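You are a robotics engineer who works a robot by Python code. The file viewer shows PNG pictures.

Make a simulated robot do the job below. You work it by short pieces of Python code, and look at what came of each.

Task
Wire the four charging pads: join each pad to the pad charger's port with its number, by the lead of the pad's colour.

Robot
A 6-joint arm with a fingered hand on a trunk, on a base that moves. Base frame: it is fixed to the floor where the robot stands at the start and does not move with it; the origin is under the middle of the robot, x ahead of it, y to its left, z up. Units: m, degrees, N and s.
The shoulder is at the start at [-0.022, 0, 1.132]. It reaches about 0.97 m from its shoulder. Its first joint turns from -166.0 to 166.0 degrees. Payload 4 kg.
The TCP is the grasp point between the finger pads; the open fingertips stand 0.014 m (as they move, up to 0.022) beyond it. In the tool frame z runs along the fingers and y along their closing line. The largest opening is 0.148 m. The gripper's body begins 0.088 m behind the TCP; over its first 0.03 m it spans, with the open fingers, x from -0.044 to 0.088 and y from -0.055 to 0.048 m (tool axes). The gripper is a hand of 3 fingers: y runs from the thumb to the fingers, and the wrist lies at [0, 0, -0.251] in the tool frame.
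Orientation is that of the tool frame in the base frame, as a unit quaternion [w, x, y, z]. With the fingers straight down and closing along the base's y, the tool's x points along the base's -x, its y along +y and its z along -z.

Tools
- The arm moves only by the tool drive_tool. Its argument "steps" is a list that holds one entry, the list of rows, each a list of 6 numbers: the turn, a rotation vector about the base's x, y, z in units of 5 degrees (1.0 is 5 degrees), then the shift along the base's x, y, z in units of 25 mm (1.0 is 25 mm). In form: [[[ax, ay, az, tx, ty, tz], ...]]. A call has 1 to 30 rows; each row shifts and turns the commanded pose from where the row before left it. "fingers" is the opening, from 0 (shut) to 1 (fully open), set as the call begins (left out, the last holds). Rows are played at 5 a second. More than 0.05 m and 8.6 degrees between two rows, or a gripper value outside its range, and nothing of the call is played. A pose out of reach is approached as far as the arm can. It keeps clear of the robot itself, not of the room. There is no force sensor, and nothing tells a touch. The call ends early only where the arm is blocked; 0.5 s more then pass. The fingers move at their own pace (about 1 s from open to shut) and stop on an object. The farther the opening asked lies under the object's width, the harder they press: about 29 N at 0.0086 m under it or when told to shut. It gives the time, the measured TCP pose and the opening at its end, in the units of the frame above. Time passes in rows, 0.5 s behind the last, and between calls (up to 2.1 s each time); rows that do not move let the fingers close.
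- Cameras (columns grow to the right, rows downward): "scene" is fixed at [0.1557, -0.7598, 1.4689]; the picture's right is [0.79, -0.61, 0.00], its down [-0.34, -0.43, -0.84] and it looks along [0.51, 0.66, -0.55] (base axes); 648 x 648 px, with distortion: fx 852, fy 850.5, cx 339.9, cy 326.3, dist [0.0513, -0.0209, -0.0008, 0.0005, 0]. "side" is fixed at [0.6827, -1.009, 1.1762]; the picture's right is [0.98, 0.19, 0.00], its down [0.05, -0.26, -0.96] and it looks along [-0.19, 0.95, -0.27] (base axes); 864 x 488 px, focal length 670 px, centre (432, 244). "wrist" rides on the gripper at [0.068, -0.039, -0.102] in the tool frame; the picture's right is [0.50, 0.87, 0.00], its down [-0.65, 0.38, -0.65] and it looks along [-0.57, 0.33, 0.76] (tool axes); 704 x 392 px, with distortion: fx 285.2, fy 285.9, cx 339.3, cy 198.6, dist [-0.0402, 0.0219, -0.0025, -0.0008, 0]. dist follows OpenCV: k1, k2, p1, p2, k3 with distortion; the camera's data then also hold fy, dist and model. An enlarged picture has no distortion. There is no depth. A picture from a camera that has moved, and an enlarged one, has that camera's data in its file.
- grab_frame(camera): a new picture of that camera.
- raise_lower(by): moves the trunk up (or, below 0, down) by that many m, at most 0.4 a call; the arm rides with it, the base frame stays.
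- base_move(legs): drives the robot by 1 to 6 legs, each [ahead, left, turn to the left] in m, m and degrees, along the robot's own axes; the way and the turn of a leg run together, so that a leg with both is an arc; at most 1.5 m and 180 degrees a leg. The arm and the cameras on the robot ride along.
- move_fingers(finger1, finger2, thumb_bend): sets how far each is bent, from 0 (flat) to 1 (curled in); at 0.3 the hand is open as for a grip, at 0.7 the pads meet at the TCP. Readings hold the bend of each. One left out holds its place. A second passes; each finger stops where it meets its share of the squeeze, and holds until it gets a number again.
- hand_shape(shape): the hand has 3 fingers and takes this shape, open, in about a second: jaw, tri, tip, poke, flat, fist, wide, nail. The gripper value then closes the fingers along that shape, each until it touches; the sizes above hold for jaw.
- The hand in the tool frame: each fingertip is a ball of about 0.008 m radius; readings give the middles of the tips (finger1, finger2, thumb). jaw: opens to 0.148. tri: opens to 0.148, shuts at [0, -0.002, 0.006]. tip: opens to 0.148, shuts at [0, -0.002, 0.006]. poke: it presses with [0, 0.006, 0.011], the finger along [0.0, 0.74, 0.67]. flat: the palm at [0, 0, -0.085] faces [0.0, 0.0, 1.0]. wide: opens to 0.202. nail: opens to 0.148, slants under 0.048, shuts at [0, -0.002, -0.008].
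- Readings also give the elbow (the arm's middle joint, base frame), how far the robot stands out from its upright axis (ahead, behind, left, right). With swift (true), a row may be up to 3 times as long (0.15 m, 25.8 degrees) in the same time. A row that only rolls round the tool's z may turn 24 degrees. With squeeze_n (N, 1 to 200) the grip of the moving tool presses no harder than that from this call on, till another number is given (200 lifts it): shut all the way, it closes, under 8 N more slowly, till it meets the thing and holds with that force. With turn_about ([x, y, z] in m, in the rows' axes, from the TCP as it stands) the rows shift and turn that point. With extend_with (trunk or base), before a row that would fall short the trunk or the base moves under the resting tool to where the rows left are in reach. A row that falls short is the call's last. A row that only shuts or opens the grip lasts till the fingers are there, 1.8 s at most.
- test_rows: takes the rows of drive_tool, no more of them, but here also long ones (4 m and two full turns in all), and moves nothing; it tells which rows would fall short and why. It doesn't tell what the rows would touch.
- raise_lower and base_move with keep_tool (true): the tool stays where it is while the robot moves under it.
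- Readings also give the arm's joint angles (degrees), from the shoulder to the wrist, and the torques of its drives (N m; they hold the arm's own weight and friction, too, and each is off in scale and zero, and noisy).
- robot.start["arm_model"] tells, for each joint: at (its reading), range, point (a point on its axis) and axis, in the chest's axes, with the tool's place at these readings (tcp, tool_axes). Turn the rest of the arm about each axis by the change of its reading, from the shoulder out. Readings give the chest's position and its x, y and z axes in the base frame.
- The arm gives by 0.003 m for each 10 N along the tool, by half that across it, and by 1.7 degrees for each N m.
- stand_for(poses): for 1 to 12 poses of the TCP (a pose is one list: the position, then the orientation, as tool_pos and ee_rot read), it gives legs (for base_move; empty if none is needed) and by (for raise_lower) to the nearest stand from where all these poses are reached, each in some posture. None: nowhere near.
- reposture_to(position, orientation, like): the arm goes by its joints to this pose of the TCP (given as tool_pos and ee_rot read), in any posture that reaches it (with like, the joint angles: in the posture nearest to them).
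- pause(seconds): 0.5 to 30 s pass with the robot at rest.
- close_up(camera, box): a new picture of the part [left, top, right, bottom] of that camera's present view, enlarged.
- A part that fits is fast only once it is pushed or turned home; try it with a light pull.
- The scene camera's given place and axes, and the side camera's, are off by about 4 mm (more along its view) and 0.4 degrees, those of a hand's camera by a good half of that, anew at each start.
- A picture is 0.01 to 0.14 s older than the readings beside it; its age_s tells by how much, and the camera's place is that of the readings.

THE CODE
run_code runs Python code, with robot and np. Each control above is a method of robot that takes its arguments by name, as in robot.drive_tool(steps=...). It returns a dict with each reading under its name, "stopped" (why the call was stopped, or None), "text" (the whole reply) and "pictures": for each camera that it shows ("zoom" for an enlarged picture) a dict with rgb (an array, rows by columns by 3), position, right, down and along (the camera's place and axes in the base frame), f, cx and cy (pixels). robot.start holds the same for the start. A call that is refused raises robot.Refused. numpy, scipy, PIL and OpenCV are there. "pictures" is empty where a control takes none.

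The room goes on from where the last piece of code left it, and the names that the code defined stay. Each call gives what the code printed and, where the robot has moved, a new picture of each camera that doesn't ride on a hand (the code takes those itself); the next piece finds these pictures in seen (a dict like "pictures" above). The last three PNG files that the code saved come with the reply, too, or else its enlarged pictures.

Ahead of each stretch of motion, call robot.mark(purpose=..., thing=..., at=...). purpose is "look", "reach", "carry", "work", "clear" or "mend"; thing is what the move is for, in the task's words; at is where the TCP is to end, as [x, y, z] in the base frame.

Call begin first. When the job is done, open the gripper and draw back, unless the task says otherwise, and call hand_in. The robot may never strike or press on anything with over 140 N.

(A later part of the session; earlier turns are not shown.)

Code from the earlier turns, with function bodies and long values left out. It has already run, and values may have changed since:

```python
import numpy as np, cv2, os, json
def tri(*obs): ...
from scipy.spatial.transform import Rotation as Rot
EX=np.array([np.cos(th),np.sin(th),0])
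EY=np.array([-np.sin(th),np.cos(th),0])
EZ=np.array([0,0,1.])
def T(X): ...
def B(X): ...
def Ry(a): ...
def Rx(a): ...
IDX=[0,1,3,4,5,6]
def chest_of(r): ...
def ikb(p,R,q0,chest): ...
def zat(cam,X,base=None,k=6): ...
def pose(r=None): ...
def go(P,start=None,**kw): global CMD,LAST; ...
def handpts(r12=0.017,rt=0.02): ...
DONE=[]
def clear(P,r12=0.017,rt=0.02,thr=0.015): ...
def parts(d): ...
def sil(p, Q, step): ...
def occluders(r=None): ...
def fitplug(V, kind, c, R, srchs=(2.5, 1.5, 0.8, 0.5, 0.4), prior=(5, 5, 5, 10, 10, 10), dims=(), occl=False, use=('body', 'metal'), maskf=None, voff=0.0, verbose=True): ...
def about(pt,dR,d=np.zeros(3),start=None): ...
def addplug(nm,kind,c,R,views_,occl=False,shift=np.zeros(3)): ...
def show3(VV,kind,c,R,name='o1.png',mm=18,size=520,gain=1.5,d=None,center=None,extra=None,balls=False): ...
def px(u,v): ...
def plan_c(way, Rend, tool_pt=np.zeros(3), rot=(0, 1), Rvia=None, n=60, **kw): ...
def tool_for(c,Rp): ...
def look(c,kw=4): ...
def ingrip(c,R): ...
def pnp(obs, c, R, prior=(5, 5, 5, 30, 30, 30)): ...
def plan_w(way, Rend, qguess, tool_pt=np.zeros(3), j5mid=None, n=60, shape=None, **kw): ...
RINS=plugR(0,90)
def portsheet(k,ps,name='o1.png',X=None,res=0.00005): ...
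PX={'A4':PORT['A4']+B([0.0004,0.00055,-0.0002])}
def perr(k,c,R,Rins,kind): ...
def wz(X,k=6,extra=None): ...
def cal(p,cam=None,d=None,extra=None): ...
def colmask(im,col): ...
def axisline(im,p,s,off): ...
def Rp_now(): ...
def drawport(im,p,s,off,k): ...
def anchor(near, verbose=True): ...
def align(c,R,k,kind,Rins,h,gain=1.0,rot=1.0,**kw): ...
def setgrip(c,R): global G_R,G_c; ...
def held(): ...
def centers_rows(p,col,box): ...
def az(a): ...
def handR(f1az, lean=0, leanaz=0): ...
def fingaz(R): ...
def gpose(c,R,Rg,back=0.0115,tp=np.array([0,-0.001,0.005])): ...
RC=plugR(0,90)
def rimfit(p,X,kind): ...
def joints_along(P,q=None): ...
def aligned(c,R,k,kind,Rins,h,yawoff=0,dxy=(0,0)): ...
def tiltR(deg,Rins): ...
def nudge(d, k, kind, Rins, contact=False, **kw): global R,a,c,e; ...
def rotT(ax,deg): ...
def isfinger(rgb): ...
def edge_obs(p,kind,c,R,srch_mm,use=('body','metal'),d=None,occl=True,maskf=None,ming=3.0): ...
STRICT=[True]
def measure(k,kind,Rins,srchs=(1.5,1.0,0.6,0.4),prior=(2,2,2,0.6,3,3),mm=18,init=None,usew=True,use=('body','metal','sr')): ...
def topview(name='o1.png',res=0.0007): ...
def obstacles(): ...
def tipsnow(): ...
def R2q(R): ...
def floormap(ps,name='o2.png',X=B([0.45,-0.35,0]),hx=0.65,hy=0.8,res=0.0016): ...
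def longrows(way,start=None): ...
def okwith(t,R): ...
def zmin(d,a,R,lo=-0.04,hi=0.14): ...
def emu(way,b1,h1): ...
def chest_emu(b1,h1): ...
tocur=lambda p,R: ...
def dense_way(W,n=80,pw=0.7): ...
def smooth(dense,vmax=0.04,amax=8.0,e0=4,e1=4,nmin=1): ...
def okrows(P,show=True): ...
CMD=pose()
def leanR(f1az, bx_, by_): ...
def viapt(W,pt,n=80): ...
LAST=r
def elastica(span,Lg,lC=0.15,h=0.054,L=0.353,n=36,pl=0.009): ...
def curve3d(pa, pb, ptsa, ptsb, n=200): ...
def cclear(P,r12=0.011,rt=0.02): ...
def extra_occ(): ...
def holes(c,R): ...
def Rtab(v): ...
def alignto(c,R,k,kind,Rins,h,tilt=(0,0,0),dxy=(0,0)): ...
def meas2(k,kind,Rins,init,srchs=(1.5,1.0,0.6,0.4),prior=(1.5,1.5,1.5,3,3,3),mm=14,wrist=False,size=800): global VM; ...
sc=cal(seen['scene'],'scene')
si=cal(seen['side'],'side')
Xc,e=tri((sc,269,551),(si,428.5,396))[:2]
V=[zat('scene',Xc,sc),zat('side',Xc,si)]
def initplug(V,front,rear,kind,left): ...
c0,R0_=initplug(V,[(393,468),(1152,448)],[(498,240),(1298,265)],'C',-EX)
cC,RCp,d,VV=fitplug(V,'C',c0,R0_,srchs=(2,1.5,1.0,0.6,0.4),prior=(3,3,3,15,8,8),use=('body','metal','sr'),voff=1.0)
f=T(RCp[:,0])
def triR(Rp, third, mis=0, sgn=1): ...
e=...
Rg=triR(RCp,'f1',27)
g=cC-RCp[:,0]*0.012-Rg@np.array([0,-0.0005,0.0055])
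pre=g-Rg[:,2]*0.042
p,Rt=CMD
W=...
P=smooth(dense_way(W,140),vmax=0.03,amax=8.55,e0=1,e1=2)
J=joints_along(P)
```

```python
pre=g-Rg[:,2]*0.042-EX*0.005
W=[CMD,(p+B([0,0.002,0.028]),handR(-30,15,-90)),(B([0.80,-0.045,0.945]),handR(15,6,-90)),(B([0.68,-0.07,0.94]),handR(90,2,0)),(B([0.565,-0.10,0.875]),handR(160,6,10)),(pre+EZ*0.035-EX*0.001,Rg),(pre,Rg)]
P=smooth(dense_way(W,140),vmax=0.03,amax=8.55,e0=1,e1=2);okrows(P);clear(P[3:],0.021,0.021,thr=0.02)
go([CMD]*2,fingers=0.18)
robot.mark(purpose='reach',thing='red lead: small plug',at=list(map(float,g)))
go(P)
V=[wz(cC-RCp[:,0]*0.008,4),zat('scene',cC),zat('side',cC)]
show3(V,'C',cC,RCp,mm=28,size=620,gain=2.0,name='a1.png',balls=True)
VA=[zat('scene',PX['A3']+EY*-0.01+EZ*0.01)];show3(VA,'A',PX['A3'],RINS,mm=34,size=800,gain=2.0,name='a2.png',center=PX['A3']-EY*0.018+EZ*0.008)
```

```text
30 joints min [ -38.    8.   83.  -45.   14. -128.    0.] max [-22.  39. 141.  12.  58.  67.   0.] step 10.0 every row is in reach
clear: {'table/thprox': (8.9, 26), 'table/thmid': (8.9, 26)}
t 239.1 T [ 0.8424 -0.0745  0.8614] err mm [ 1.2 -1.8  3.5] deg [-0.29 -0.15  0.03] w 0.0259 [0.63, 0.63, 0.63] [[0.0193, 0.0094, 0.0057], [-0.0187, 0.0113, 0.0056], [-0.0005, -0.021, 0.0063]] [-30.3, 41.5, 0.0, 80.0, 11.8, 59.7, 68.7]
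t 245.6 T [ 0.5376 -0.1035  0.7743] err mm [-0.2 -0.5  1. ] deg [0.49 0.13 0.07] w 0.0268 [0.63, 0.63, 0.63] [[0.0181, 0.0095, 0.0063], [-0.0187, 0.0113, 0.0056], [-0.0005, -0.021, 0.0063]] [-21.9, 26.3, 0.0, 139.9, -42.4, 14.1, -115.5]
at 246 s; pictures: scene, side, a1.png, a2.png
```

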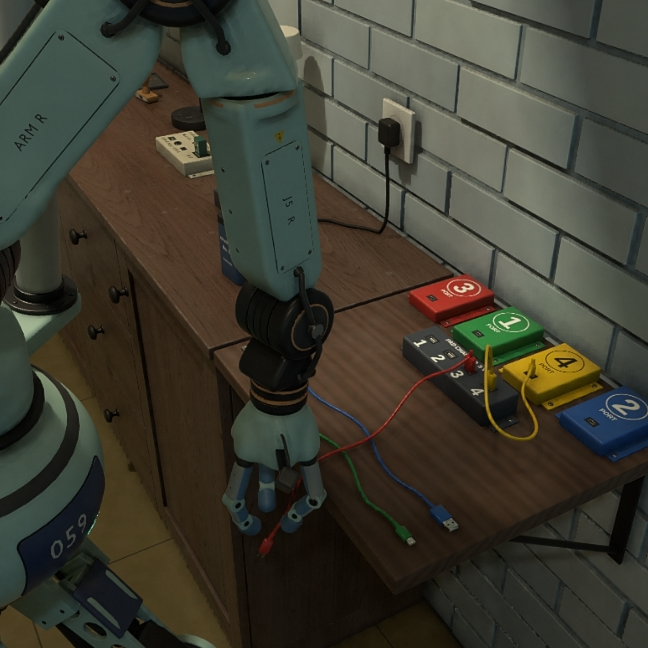

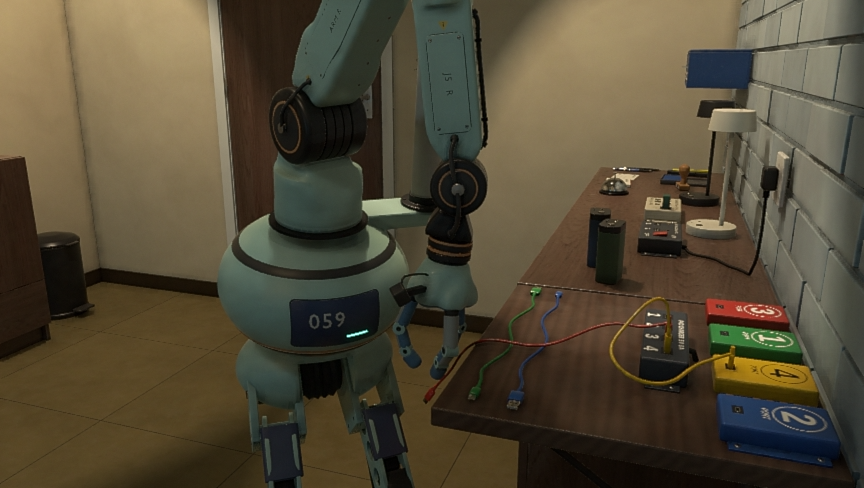

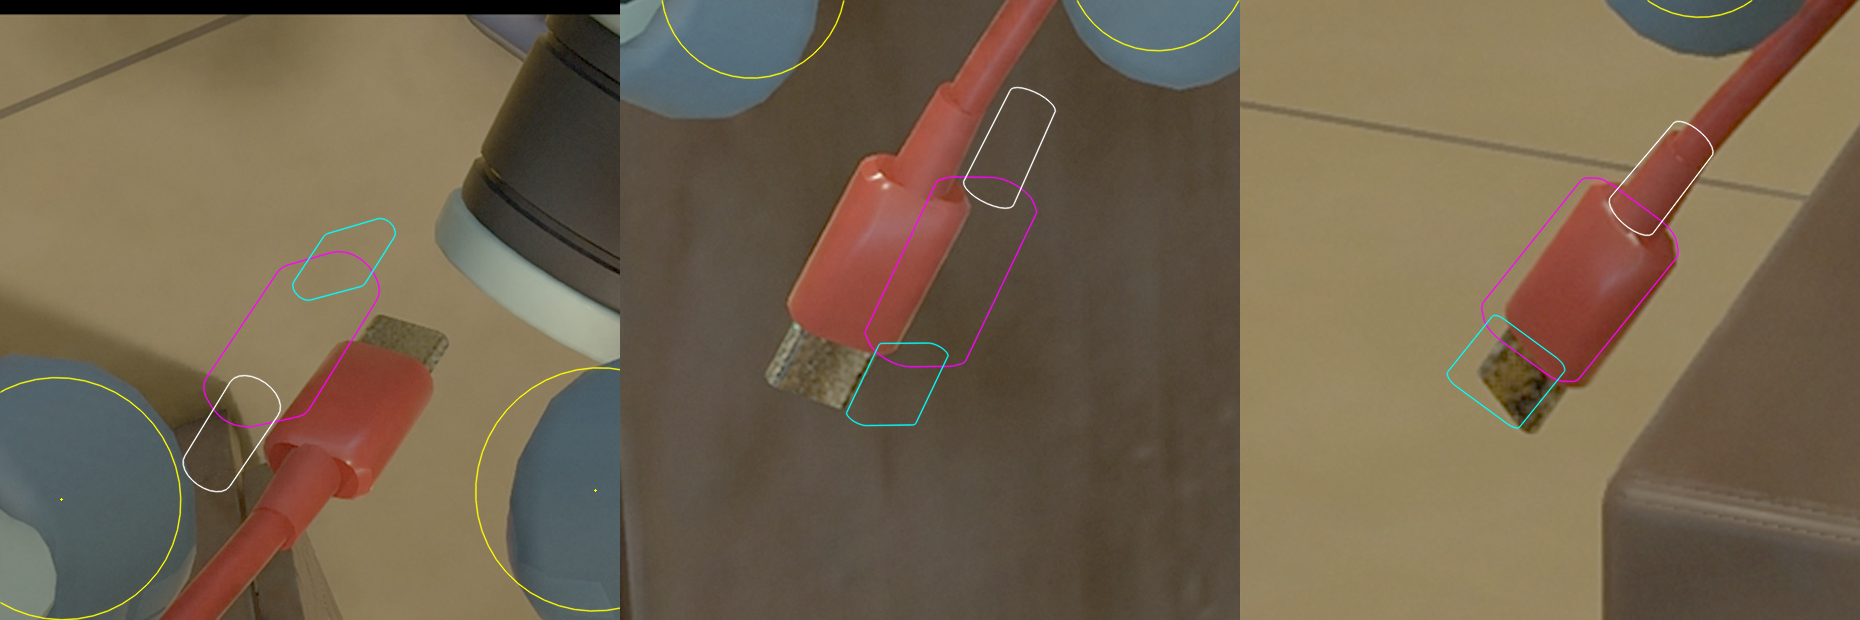

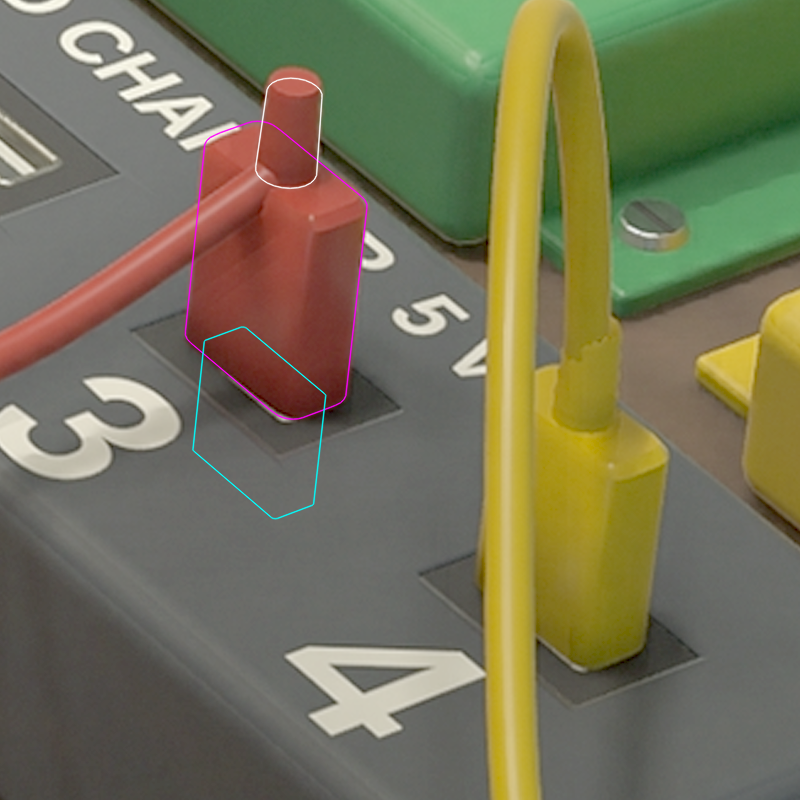

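```python
show3(V,None,cC,RCp,mm=28,size=620,gain=2.0,name='tmp.png')
def rollfit(V,front,rear,kind,rolls=range(0,180,30),ref=None,**kw):
    F=tri(*[px(*u) for u in front])[0];Rr_=tri(*[px(*u) for u in rear])[0];f=(F-Rr_)/np.linalg.norm(F-Rr_)
    l=EZ-f*f[2] if ref is None else ref-f*(ref@f);l/=np.linalg.norm(l);return F,np.stack([f,l,np.cross(f,l)],1)
c0,R0_=rollfit(V,[(392,362),(843,325),(1546,350)],[(313,468),(917,188),(1635,215)],'C')
R0_=R0_@Rx(50)
print(T(R0_[:,1]))
if T(R0_[:,1])[1]<0: R0_=R0_@Rx(-100)
STRICT[0]=False
cC,RCp,d,VV=fitplug(V,'C',c0,R0_,srchs=(2,1.5,1.0,0.6,0.4),prior=(3,3,3,20,8,8),use=('body','metal','sr'),voff=1.5)
show3(VV,'C',cC,RCp,mm=28,size=620,gain=2.0,name='a1.png')
V=[wz(cC-RCp[:,0]*0.008,4),zat('scene',cC),zat('side',cC)]
cC2,RCp2,d,VV=fitplug(V,'C',cC,RCp,srchs=(2,1.5,1.0,0.6,0.4),prior=(3,3,3,20,8,8),use=('body','metal','sr'),voff=1.5);STRICT[0]=True
show3(VV,'C',cC2,RCp2,mm=28,size=620,gain=2.0,name='a2.png')
```

```text
[-0.5618  0.757   0.3336]
fit [ 0.5285 -0.0949  0.7105] fwd [-0.525 -0.018 -0.851] left [-0.779  0.413  0.472] n [149, 169, 166] sd [0.25 0.02 0.21 0.4  0.09 0.05] {} voff [ 0.08  1.62 -1.08  0.93]
fit [ 0.5285 -0.0948  0.7103] fwd [-0.525 -0.019 -0.851] left [-0.777  0.419  0.47 ] n [149, 171, 167] sd [0.25 0.09 0.19 0.41 0.09 0.05] {} voff [ 0.15  1.53 -1.11  0.84]
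at 246 s; pictures: tmp.png, a1.png, a2.png
```

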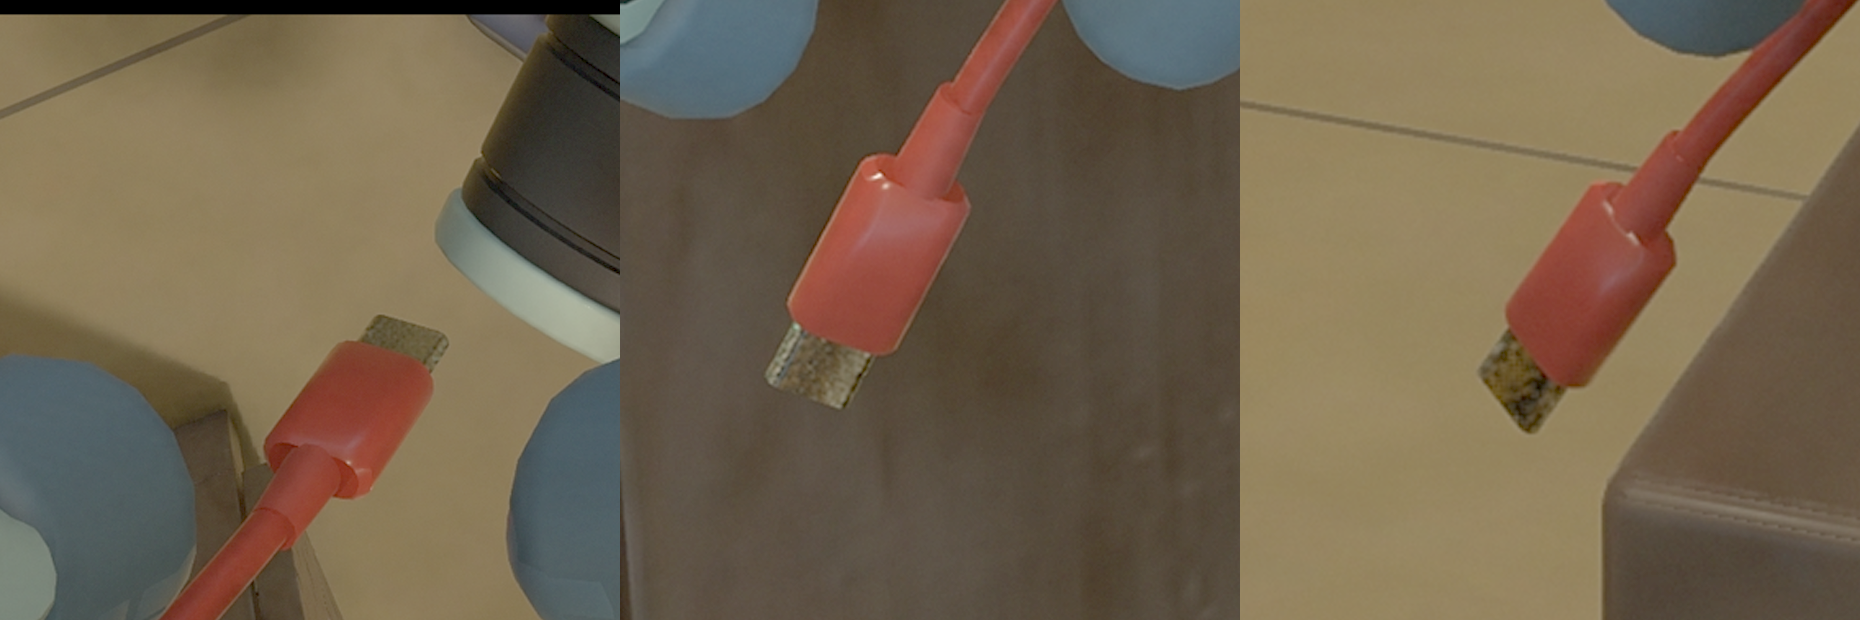

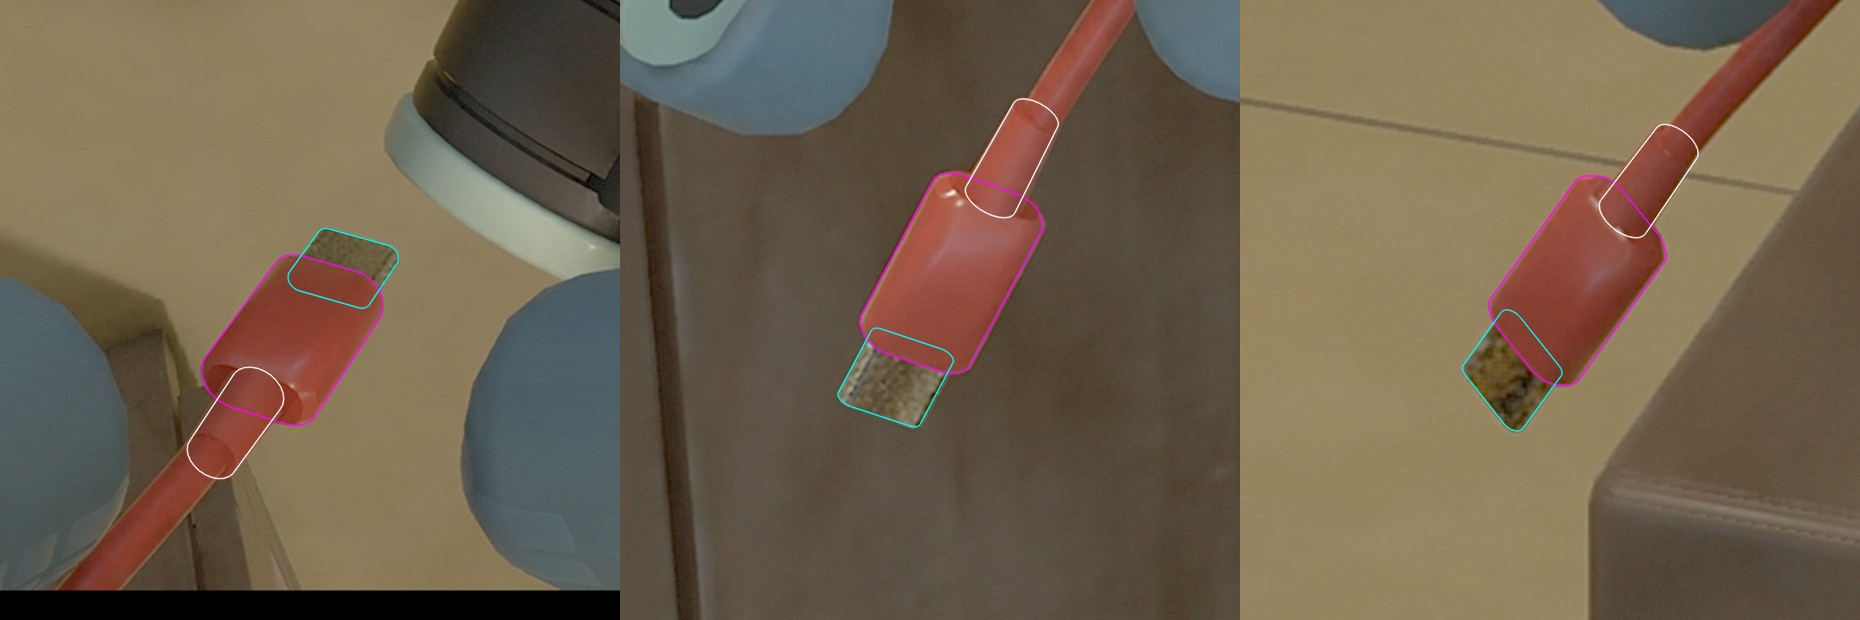

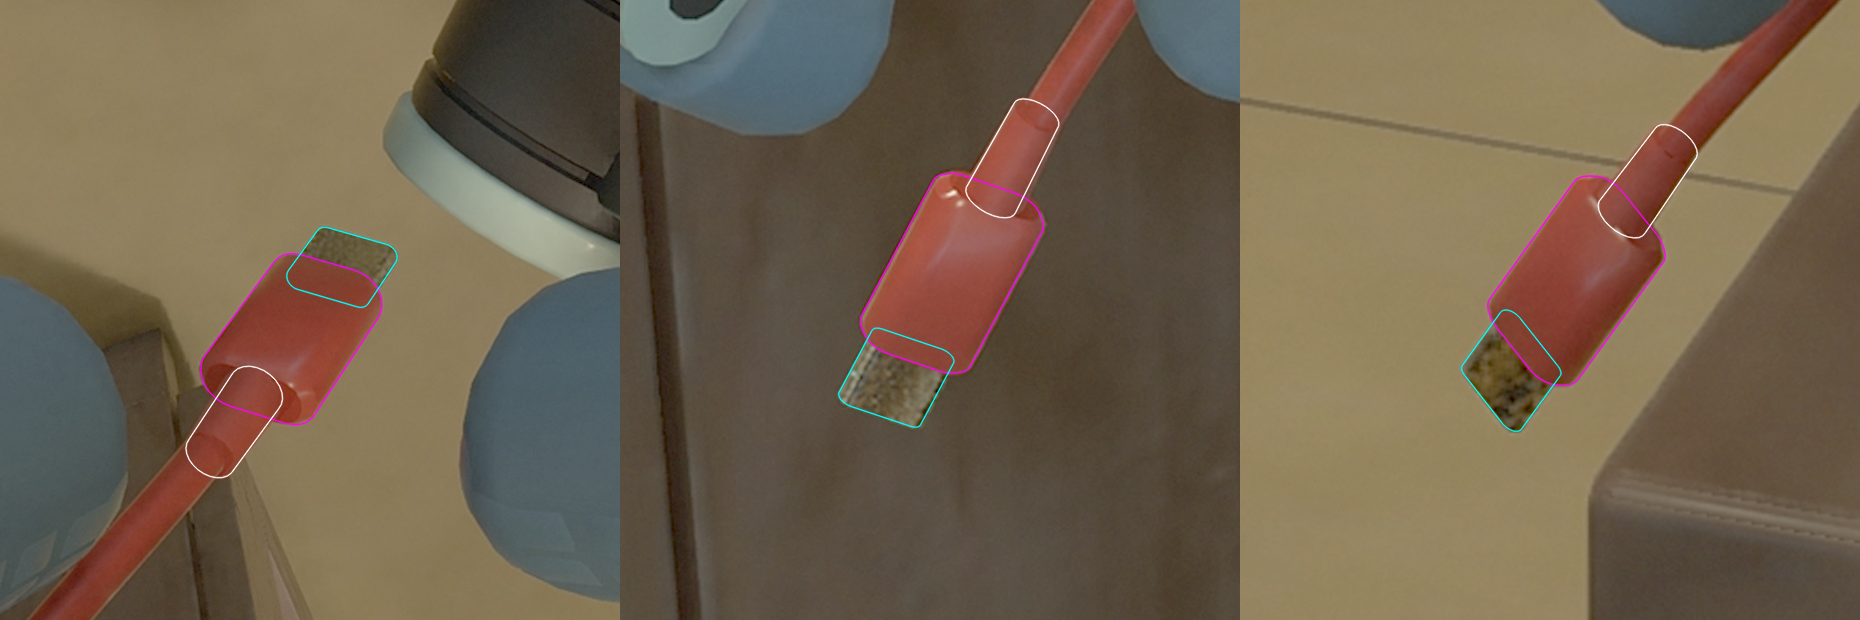

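```python
cC,RCp=cC2,RCp2
def mind(p,R,r=0.02):
    H,N=handpts(r,r);Q=T(p+H[:,:3]@R.T);lo,hi=obstacles()['table'];d=np.maximum(np.array(lo)-Q,Q-np.array(hi));dist=np.linalg.norm(np.maximum(d,0),axis=1)+np.minimum(d.max(1),0)-H[:,3];return dist.min(),N[dist.argmin()]
def rel(Rg,Rp):
    z=Rg[:,2];ax=np.cross(Rp[:,0],z);ang=np.arcsin(np.linalg.norm(ax));Q=Rot.from_rotvec(ax/np.linalg.norm(ax)*ang).as_matrix();l=(Q@Rp[:,1])@Rg
    return np.degrees(ang),(np.degrees(np.arctan2(l[1],l[0]))-30+30)%60-30
for f1 in (158,165,172,180):
    for lean in (4,7,10,13):
        Rg=handR(f1,lean,0);g=cC-RCp[:,0]*0.0103-Rg@np.array([0,0,0.0058]);m=mind(g,Rg)
        q,e=ikb(g,Rg,LAST['joint angles'],chest_of(LAST))
        print(f1,lean,np.round(rel(Rg,RCp)),round(m[0]*1000,1),m[1],q[IDX].round())
```

```text
158 4 [28.  3.] 6.7 palm [ -19.   35.  140. -100.    5.  -29.]
158 7 [25.  3.] 3.5 palm [-20.  35. 138. -62.   8. -65.]
158 10 [22.  3.] 0.2 palm [-21.  36. 136. -46.  11. -80.]
158 13 [19.  3.] -3.4 palm [-22.  37. 134. -38.  15. -87.]
165 4 [28. 10.] 6.2 palm [-19.  35. 140. -99.   5. -36.]
165 7 [25. 10.] 2.9 palm [-20.  35. 138. -62.   8. -72.]
165 10 [22. 10.] -0.7 palm [-21.  36. 136. -46.  11. -87.]
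165 13 [19. 10.] -4.4 palm [-22.  37. 134. -38.  15. -94.]
172 4 [28. 17.] 5.9 palm [-19.  35. 140. -99.   5. -43.]
172 7 [25. 17.] 2.4 palm [-20.  35. 138. -62.   8. -79.]
172 10 [22. 17.] -1.3 palm [-21.  36. 136. -46.  11. -94.]
172 13 [19. 17.] -5.3 palm [ -22.   37.  134.  -38.   15. -101.]
180 4 [28. 25.] 5.7 palm [-19.  35. 140. -99.   5. -51.]
180 7 [25. 25.] 2.0 palm [-20.  35. 138. -62.   8. -87.]
180 10 [22. 25.] -1.9 palm [ -21.   36.  136.  -46.   11. -102.]
180 13 [19. 25.] -6.0 palm [ -22.   37.  134.  -38.   15. -109.]
at 246 s; pictures: none, as the robot has not moved
```

```python
Rg=handR(163,7.5,0);g=cC-RCp[:,0]*0.0103-Rg@np.array([0,0,0.0058])
P=smooth(dense_way([CMD,(g-Rg[:,2]*0.026-EX*0.002,handR(167,7.5,0)),(g,Rg)]),vmax=0.010,amax=6,e0=1,e1=2);okrows(P);clear(P,0.021,0.021,thr=0.012)
tqf=np.array(LAST['joint torques'])
r=go(P);print(np.array(r['joint torques'])-tqf)
V=[wz(cC-RCp[:,0]*0.008,3.5),zat('scene',cC),zat('side',cC)]
cC,RCp,d,VV=fitplug(V,'C',cC,RCp,occl=occluders(),srchs=(2.5,1.5,1.0,0.6,0.4),prior=(3,3,3,10,6,6),use=('body','metal','sr'),voff=1.5);ingrip(cC,RCp)
show3(VV,'C',cC,RCp,mm=28,size=620,gain=2.0,name='a1.png',balls=True)
```

```text
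9 joints min [ -22.   26.  138.  -59.    8. -112.    0.] max [-20.  35. 140. -38.  14. -73.   0.] step 8.0 every row is in reach
clear: {'table/thprox': (10.4, 0), 'table/thmid': (10.4, 0), 'table/f2prox': (5.9, 5), 'table/f2mid': (5.9, 5), 'table/palm': (2.5, 8)}
t 247.7 T [ 0.5359 -0.0934  0.7249] err mm [1.3 1.2 0.1] deg [0.34 0.14 0.28] w 0.0268 [0.63, 0.63, 0.63] [[0.0181, 0.0095, 0.0063], [-0.0187, 0.0113, 0.0056], [-0.0005, -0.021, 0.0063]] [-20.4, 35.4, 0.0, 137.8, -55.1, 8.2, -76.9]
[-0.46 -2.49  0.15  0.68 -0.07  0.03  0.02]
fit [ 0.5291 -0.0963  0.7113] fwd [-0.538 -0.018 -0.843] left [-0.788  0.367  0.495] n [169, 175, 9] sd [0.17 0.14 0.19 0.46 0.18 0.12] {} voff [-1.1   1.41  0.42 -2.65]
balls in plug frame (fwd,left,up) mm [[-1.3, 18.7, 1.3], [-17.1, -7.2, 22.2], [-11.3, -12.0, -14.1]] tool z in plug [ 0.907 -0.384  0.175] tool x [ 0.415  0.739 -0.531]
at 248 s; pictures: scene, side, a1.png
```

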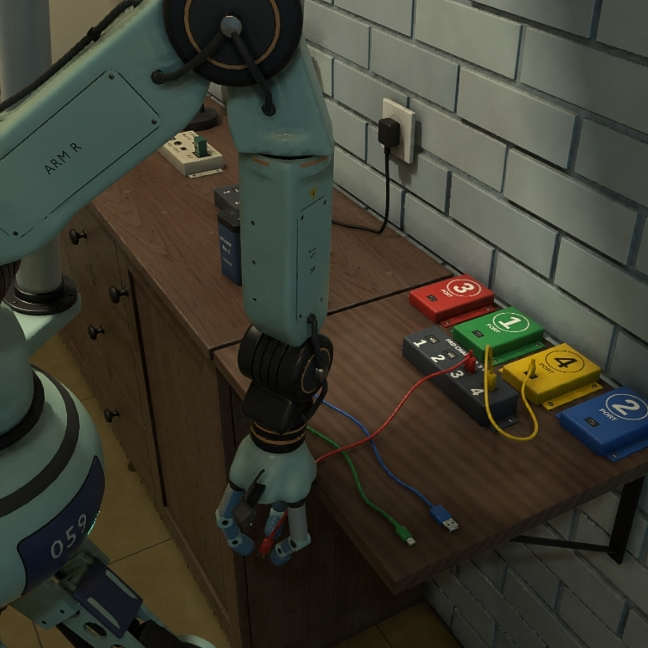

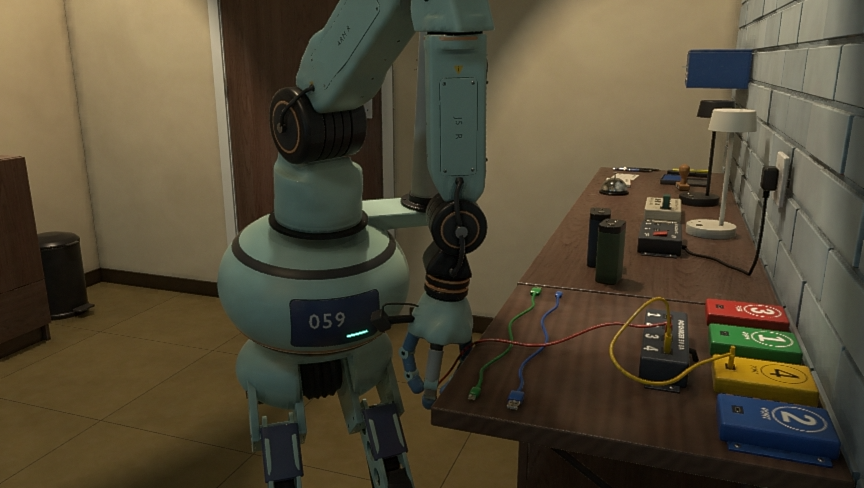

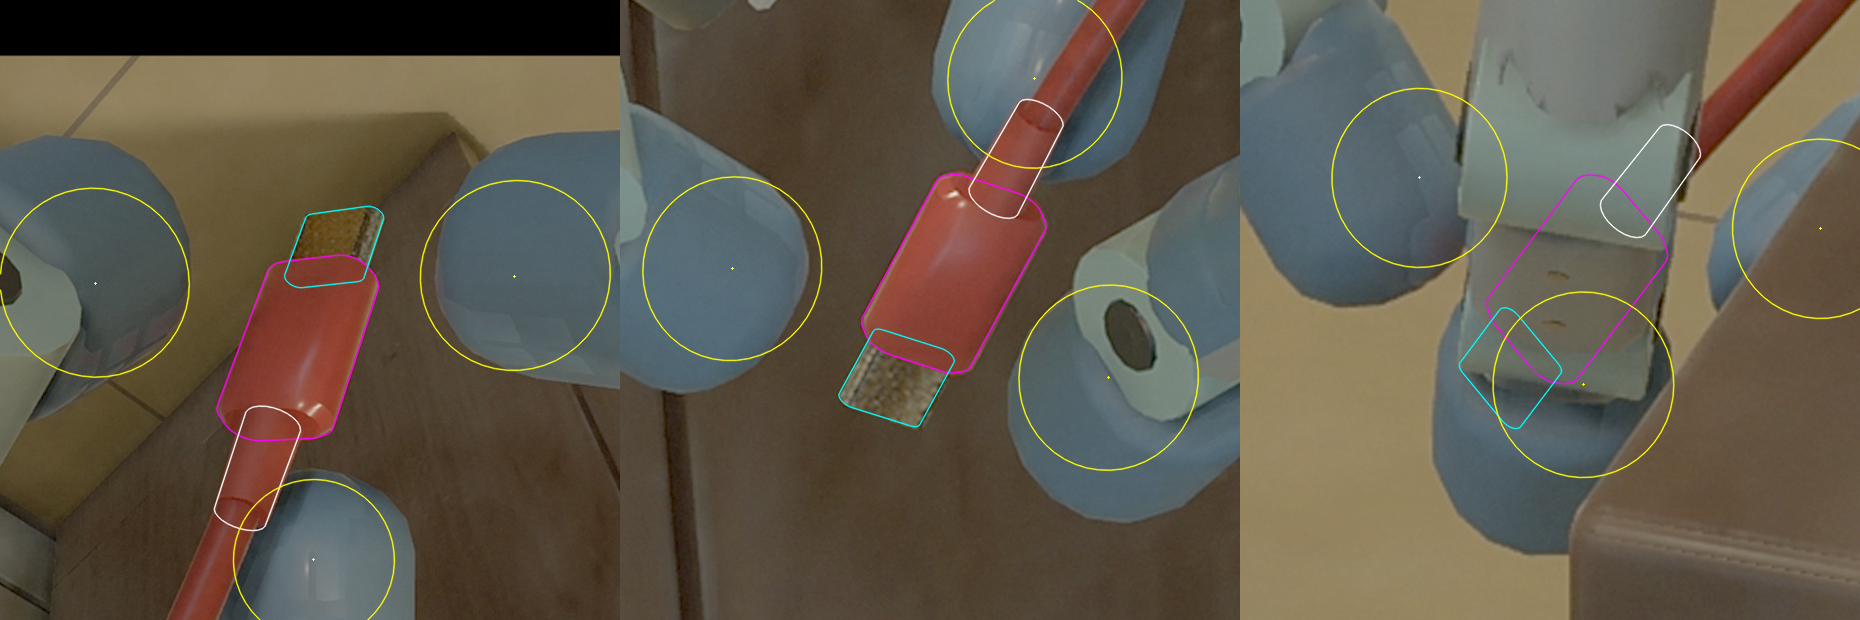

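```python
p,Rt=CMD
go([(p+RCp@np.array([-0.0015,0,-0.0026]),Rt)]);ingrip(cC,RCp)
go([CMD]*2,fingers=0,squeeze_n=16)
V=[wz(cC-RCp[:,0]*0.008,3.5),zat('scene',cC),zat('side',cC)]
show3(V,'C',cC,RCp,mm=28,size=620,gain=2.0,name='a1.png',balls=True)
```

```text
t 248.3 T [ 0.5352 -0.0971  0.7273] err mm [ 0.5 -0.1  0.7] deg [ 0.19  0.12 -0.17] w 0.0268 [0.63, 0.63, 0.63] [[0.0181, 0.0095, 0.0063], [-0.0187, 0.0113, 0.0056], [-0.0005, -0.021, 0.0063]] [-19.8, 35.1, 0.0, 137.6, -52.4, 8.4, -79.7]
balls in plug frame (fwd,left,up) mm [[-2.8, 19.1, -2.8], [-18.6, -7.0, 17.9], [-12.8, -11.4, -18.5]] tool z in plug [ 0.907 -0.385  0.174] tool x [ 0.416  0.743 -0.524]
t 249.8 T [ 0.5351 -0.0969  0.7272] err mm [0.4 0.1 0.6] deg [ 0.19  0.12 -0.17] w 0.0059 [0.7, 0.7, 0.68] [[0.0088, 0.0048, 0.0051], [-0.0072, 0.005, 0.0049], [0.0, -0.0097, 0.0054]] [-19.9, 35.1, 0.0, 137.6, -52.5, 8.4, -79.7]
at 250 s; pictures: scene, side, a1.png
```

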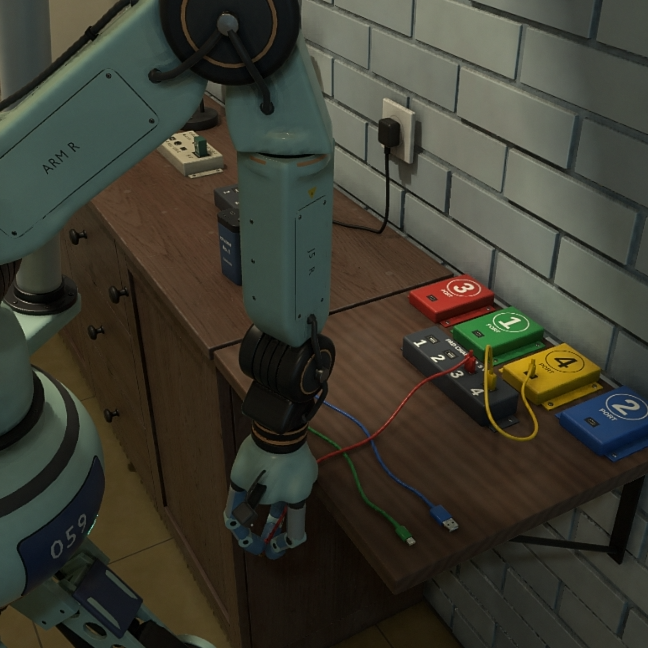

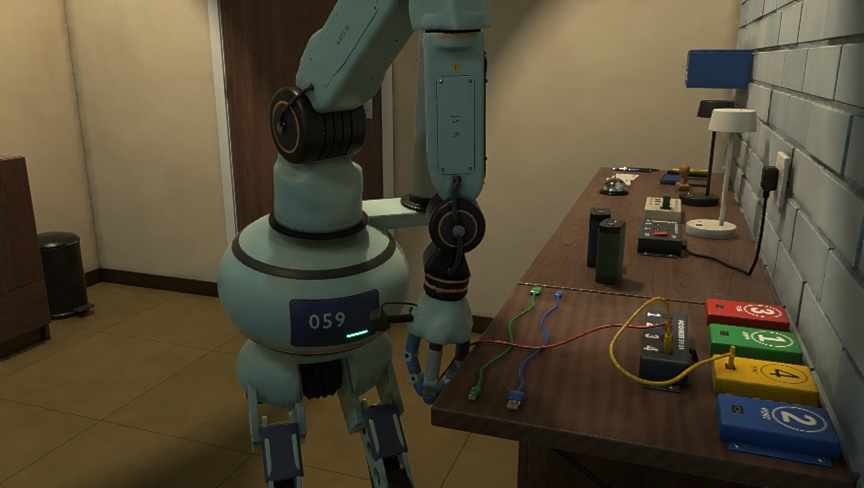

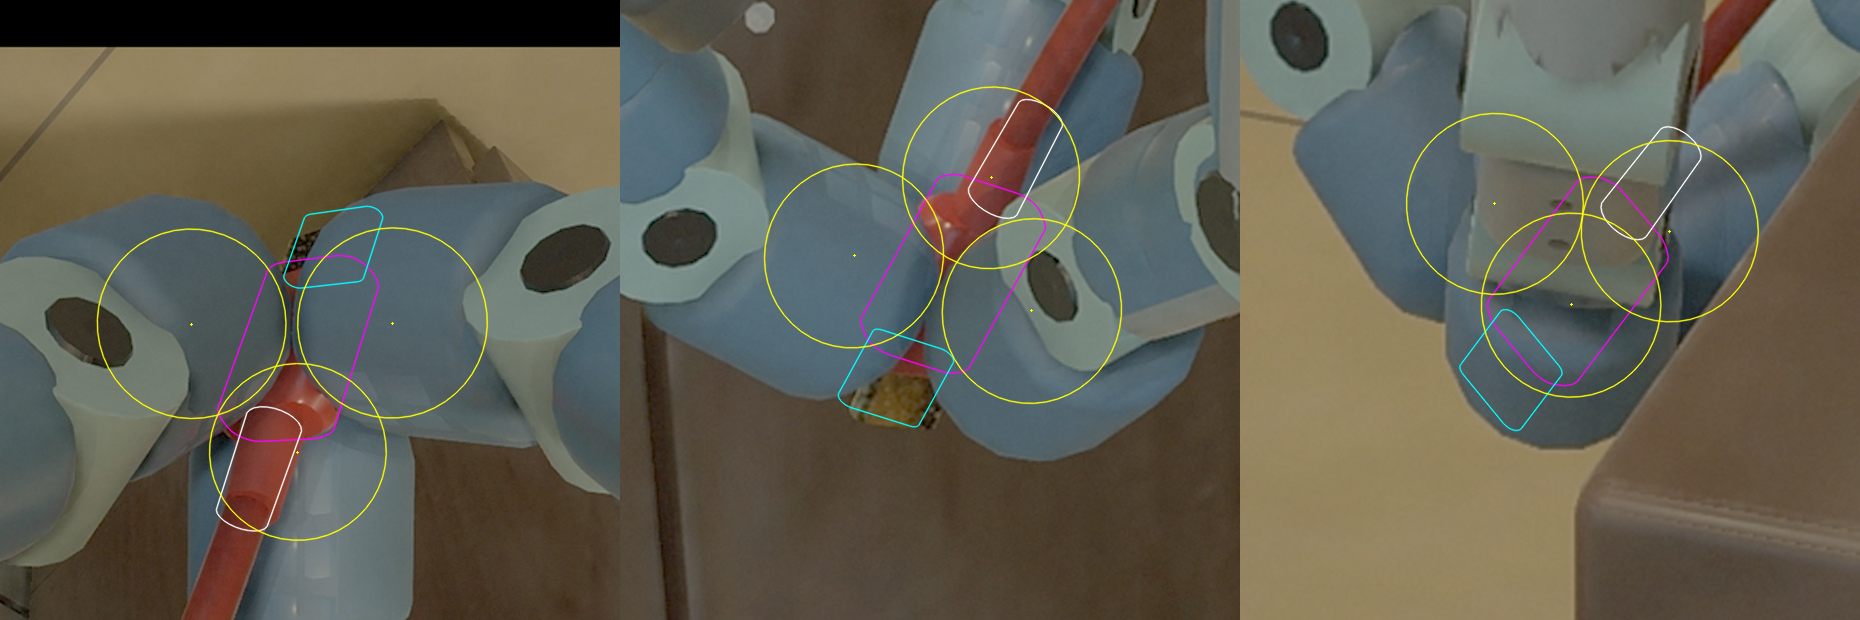

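```python
Vg=V
ob=[((-0.0245,0,0),px(251,512)),((-0.0245,0,0),px(1014,130)),((-0.0165,0,0),px(281,410)),((-0.0165,0,0),px(968,215)),((0.007,0,0),px(890,418))]
p,Rt=pose();Ra=triR(RCp,'f1',0)
z=(Rt[:,2]+RCp[:,0])/np.linalg.norm(Rt[:,2]+RCp[:,0]);l=Rt@np.array([0.866,0.5,0]);l-=z*(l@z);l/=np.linalg.norm(l);R0_=np.stack([z,l,np.cross(z,l)],1)
c0,R0_=pnp(ob,cC,R0_,prior=(2,2,2,2,15,15))
c1,R1,d,VV=fitplug(V[:2],'C',c0,R0_,occl=occluders(),srchs=(1.0,0.6,0.4),prior=(1,1,1,5,3,3),use=('body','metal','sr'),voff=1.0);ingrip(c1,R1)
show3(VV,'C',c1,R1,mm=22,size=800,gain=2.0,name='a1.png',balls=True)
print(rel(Rt,R1))
```

```text
pnp [ 0.5281 -0.0989  0.713 ] fwd [-0.4795 -0.0744 -0.8744] top [ 0.2365  0.9486 -0.2103] res mm [ 0.6 -1.5 -0.1 -0.3 -0.3  0.2  1.1 -1.1 -0.4  0.3]
fit [ 0.5288 -0.0983  0.715 ] fwd [-0.423  0.007 -0.906] left [-0.891  0.177  0.417] n [66, 82] sd [0.28 0.28 0.32 0.75 0.22 0.15] {} voff [-0.01  1.99]
balls in plug frame (fwd,left,up) mm [[-5.9, 7.7, 2.8], [-10.8, -6.2, 9.2], [-9.2, -5.7, -7.1]] tool z in plug [ 0.954 -0.295  0.05 ] tool x [ 0.291  0.876 -0.385]
(np.float64(17.38523413071346), np.float64(-6.8649659296327314))
at 250 s; pictures: a1.png
```

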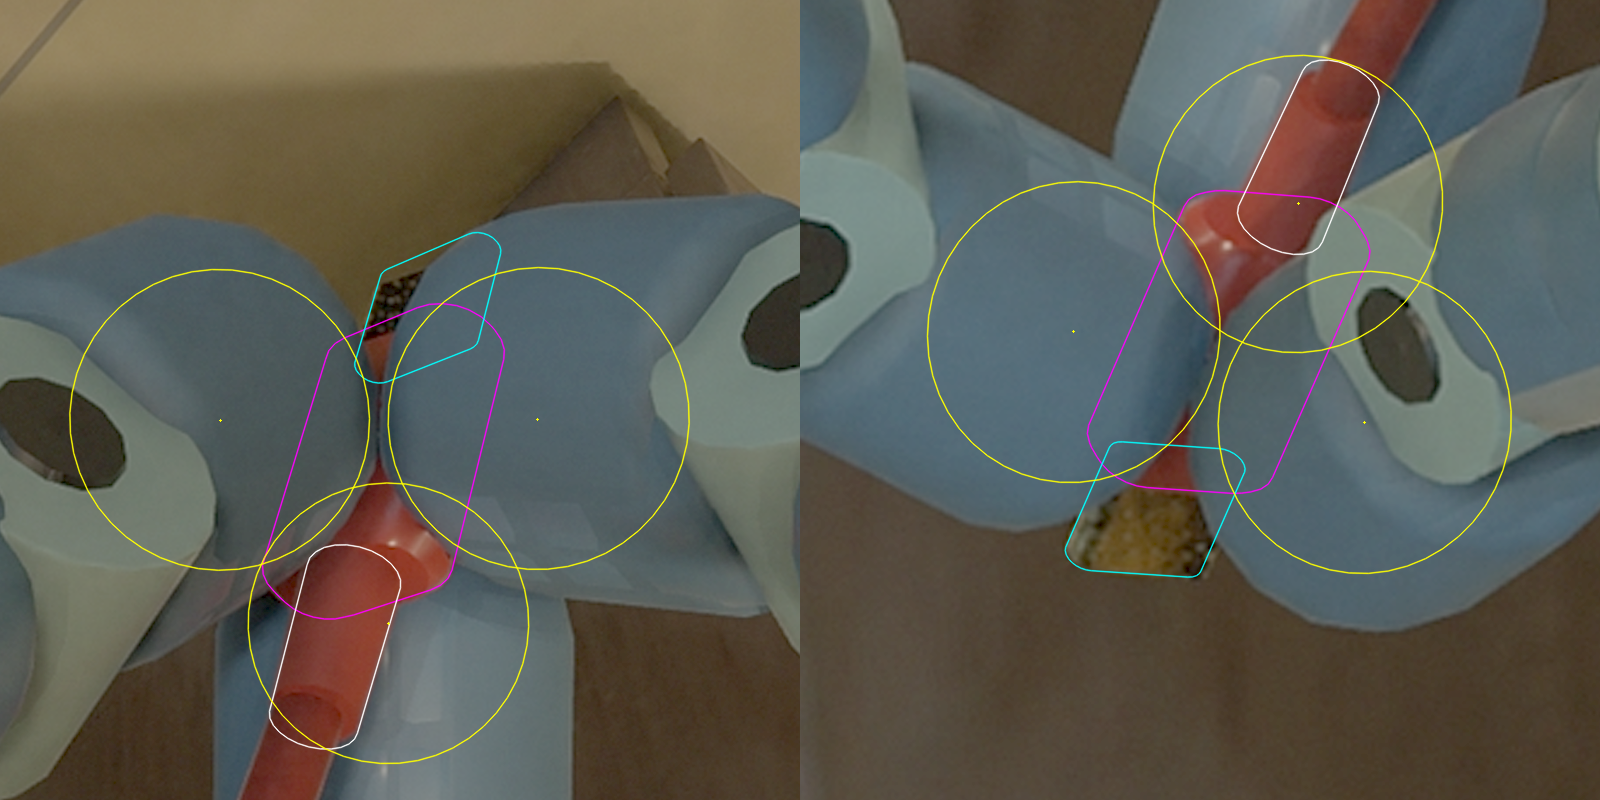

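```python
p,Rt=CMD
robot.mark(purpose='mend',thing='red lead: grip the small plug higher',at=list(map(float,p-RCp[:,0]*0.003)))
go([CMD,CMD,(p-RCp[:,0]*0.0015,Rt),(p-RCp[:,0]*0.003,Rt)],fingers=0.13)
V=[wz(cC-RCp[:,0]*0.008,3.5),zat('scene',cC),zat('side',cC)]
cC2,RCp2,d,VV=fitplug(V,'C',(cC+c1)/2,RCp,occl=occluders(),srchs=(3,2.5,1.5,1.0,0.6,0.4),prior=(3,3,3,10,6,6),use=('body','metal','sr'),voff=1.5);ingrip(cC2,RCp2);print(rel(pose()[1],RCp2))
show3(VV,'C',cC2,RCp2,mm=28,size=620,gain=2.0,name='a1.png',balls=True)
```

```text
t 251.5 T [ 0.5371 -0.097   0.7291] err mm [ 0.8 -0.1 -0.1] deg [ 0.19  0.12 -0.17] w 0.0183 [0.65, 0.65, 0.65] [[0.0148, 0.0089, 0.0064], [-0.0154, 0.0091, 0.0057], [-0.0003, -0.0163, 0.0055]] [-20.1, 34.6, 0.0, 137.6, -49.6, 8.7, -82.3]
fit [ 0.5288 -0.0957  0.712 ] fwd [-0.538 -0.016 -0.843] left [-0.784  0.378  0.493] n [136, 158, 22] sd [0.19 0.17 0.2  0.43 0.19 0.13] {} voff [-0.43  1.88 -1.13  3.36]
balls in plug frame (fwd,left,up) mm [[-6.2, 14.9, -1.8], [-19.4, -7.0, 14.4], [-15.2, -10.0, -14.7]] tool z in plug [ 0.907 -0.383  0.176] tool x [ 0.415  0.737 -0.534]
(np.float64(24.929594790746222), np.float64(4.932297984662604))
at 252 s; pictures: scene, side, a1.png
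```

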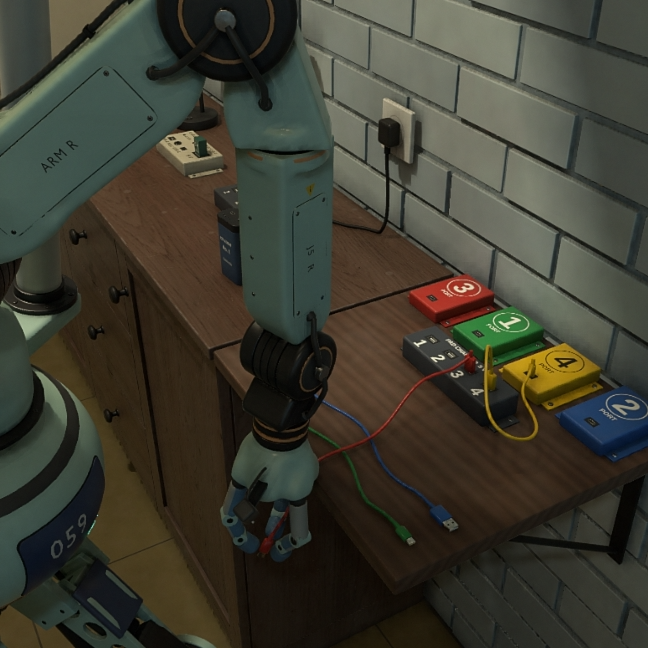

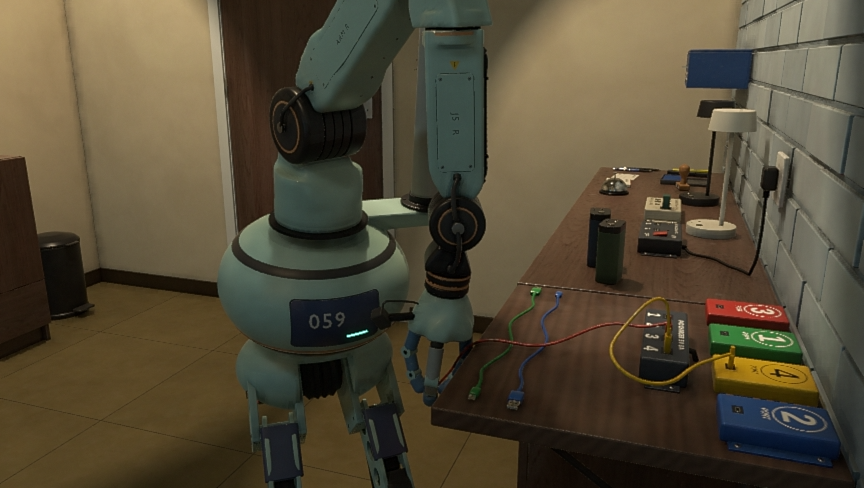

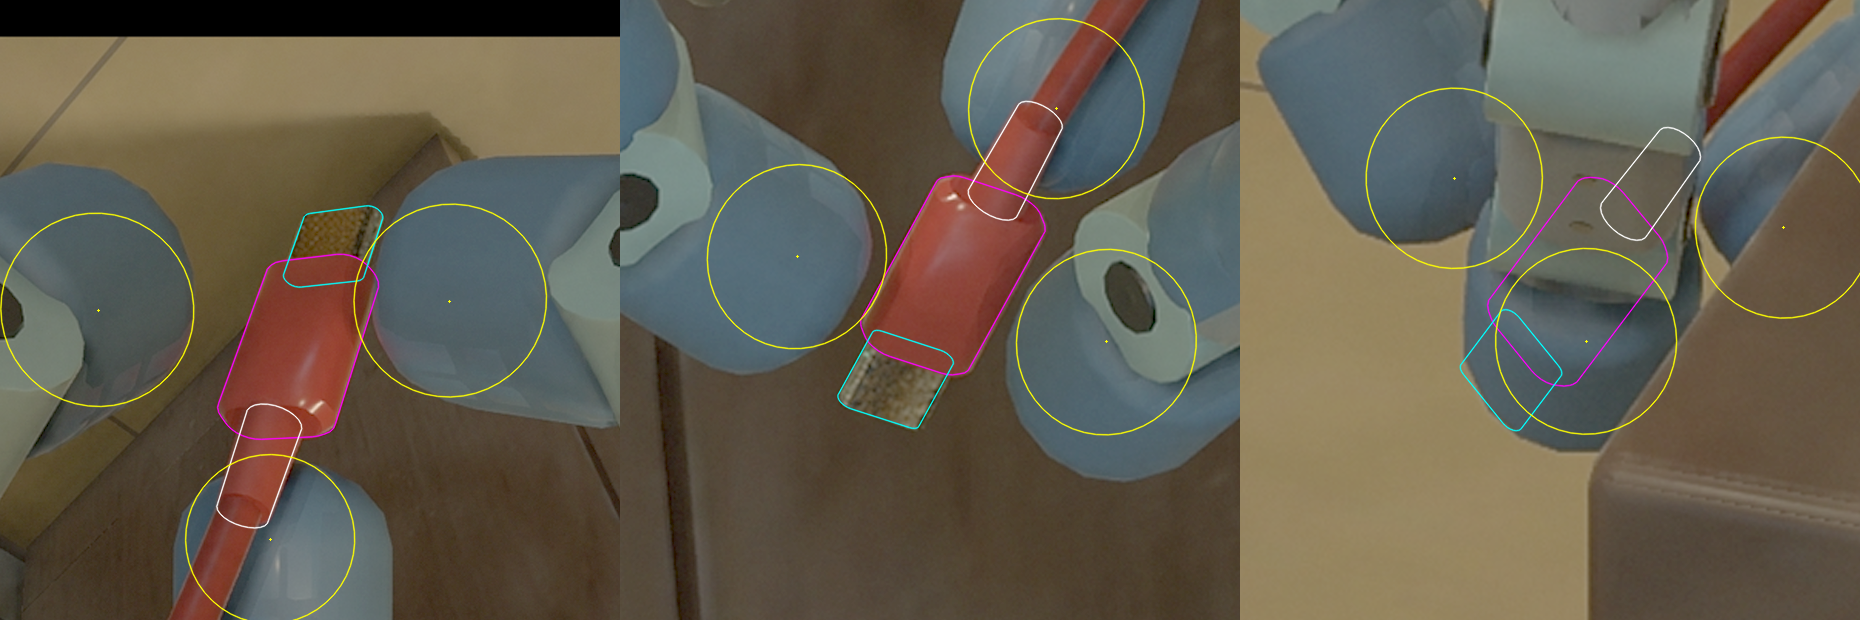

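```python
p,Rt=CMD
go([(p+RCp2@np.array([-0.0009,0.0005,0.0005]),Rt)]*3,fingers=0,squeeze_n=16)
V=[wz(cC-RCp[:,0]*0.008,3.5),zat('scene',cC),zat('side',cC)]
c2,R2,d,VV=fitplug(V[:2],'C',c1-R1[:,0]*0.0005,R1,occl=occluders(),srchs=(2,1.5,1.0,0.6,0.4),prior=(2,2,2,5,4,4),use=('body','metal','sr'),voff=1.0);ingrip(c2,R2);print(rel(pose()[1],R2))
show3(VV,'C',c2,R2,mm=22,size=800,gain=2.0,name='a1.png',balls=True)
```

```text
t 252.6 T [ 0.5366 -0.0963  0.7307] err mm [ 0.  -0.   0.6] deg [ 0.19  0.12 -0.17] w 0.0025 [0.7, 0.69, 0.69] [[0.0068, 0.0044, 0.006], [-0.0088, 0.0048, 0.0059], [-0.0002, -0.0086, 0.0059]] [-20.1, 34.4, 0.0, 137.8, -49.7, 8.7, -82.3]
fit [ 0.5308 -0.0981  0.7164] fwd [-0.359  0.073 -0.93 ] left [-0.907  0.207  0.366] n [49, 50] sd [0.47 0.44 0.36 0.93 0.26 0.21] {} voff [0.61 0.91]
balls in plug frame (fwd,left,up) mm [[-7.5, 6.7, 3.8], [-10.8, -6.8, 10.9], [-10.6, -4.8, -4.9]] tool z in plug [ 0.97  -0.242 -0.017] tool x [ 0.211  0.878 -0.43 ]
(np.float64(14.03658029318234), np.float64(-4.665937583293076))
at 253 s; pictures: scene, side, a1.png
```

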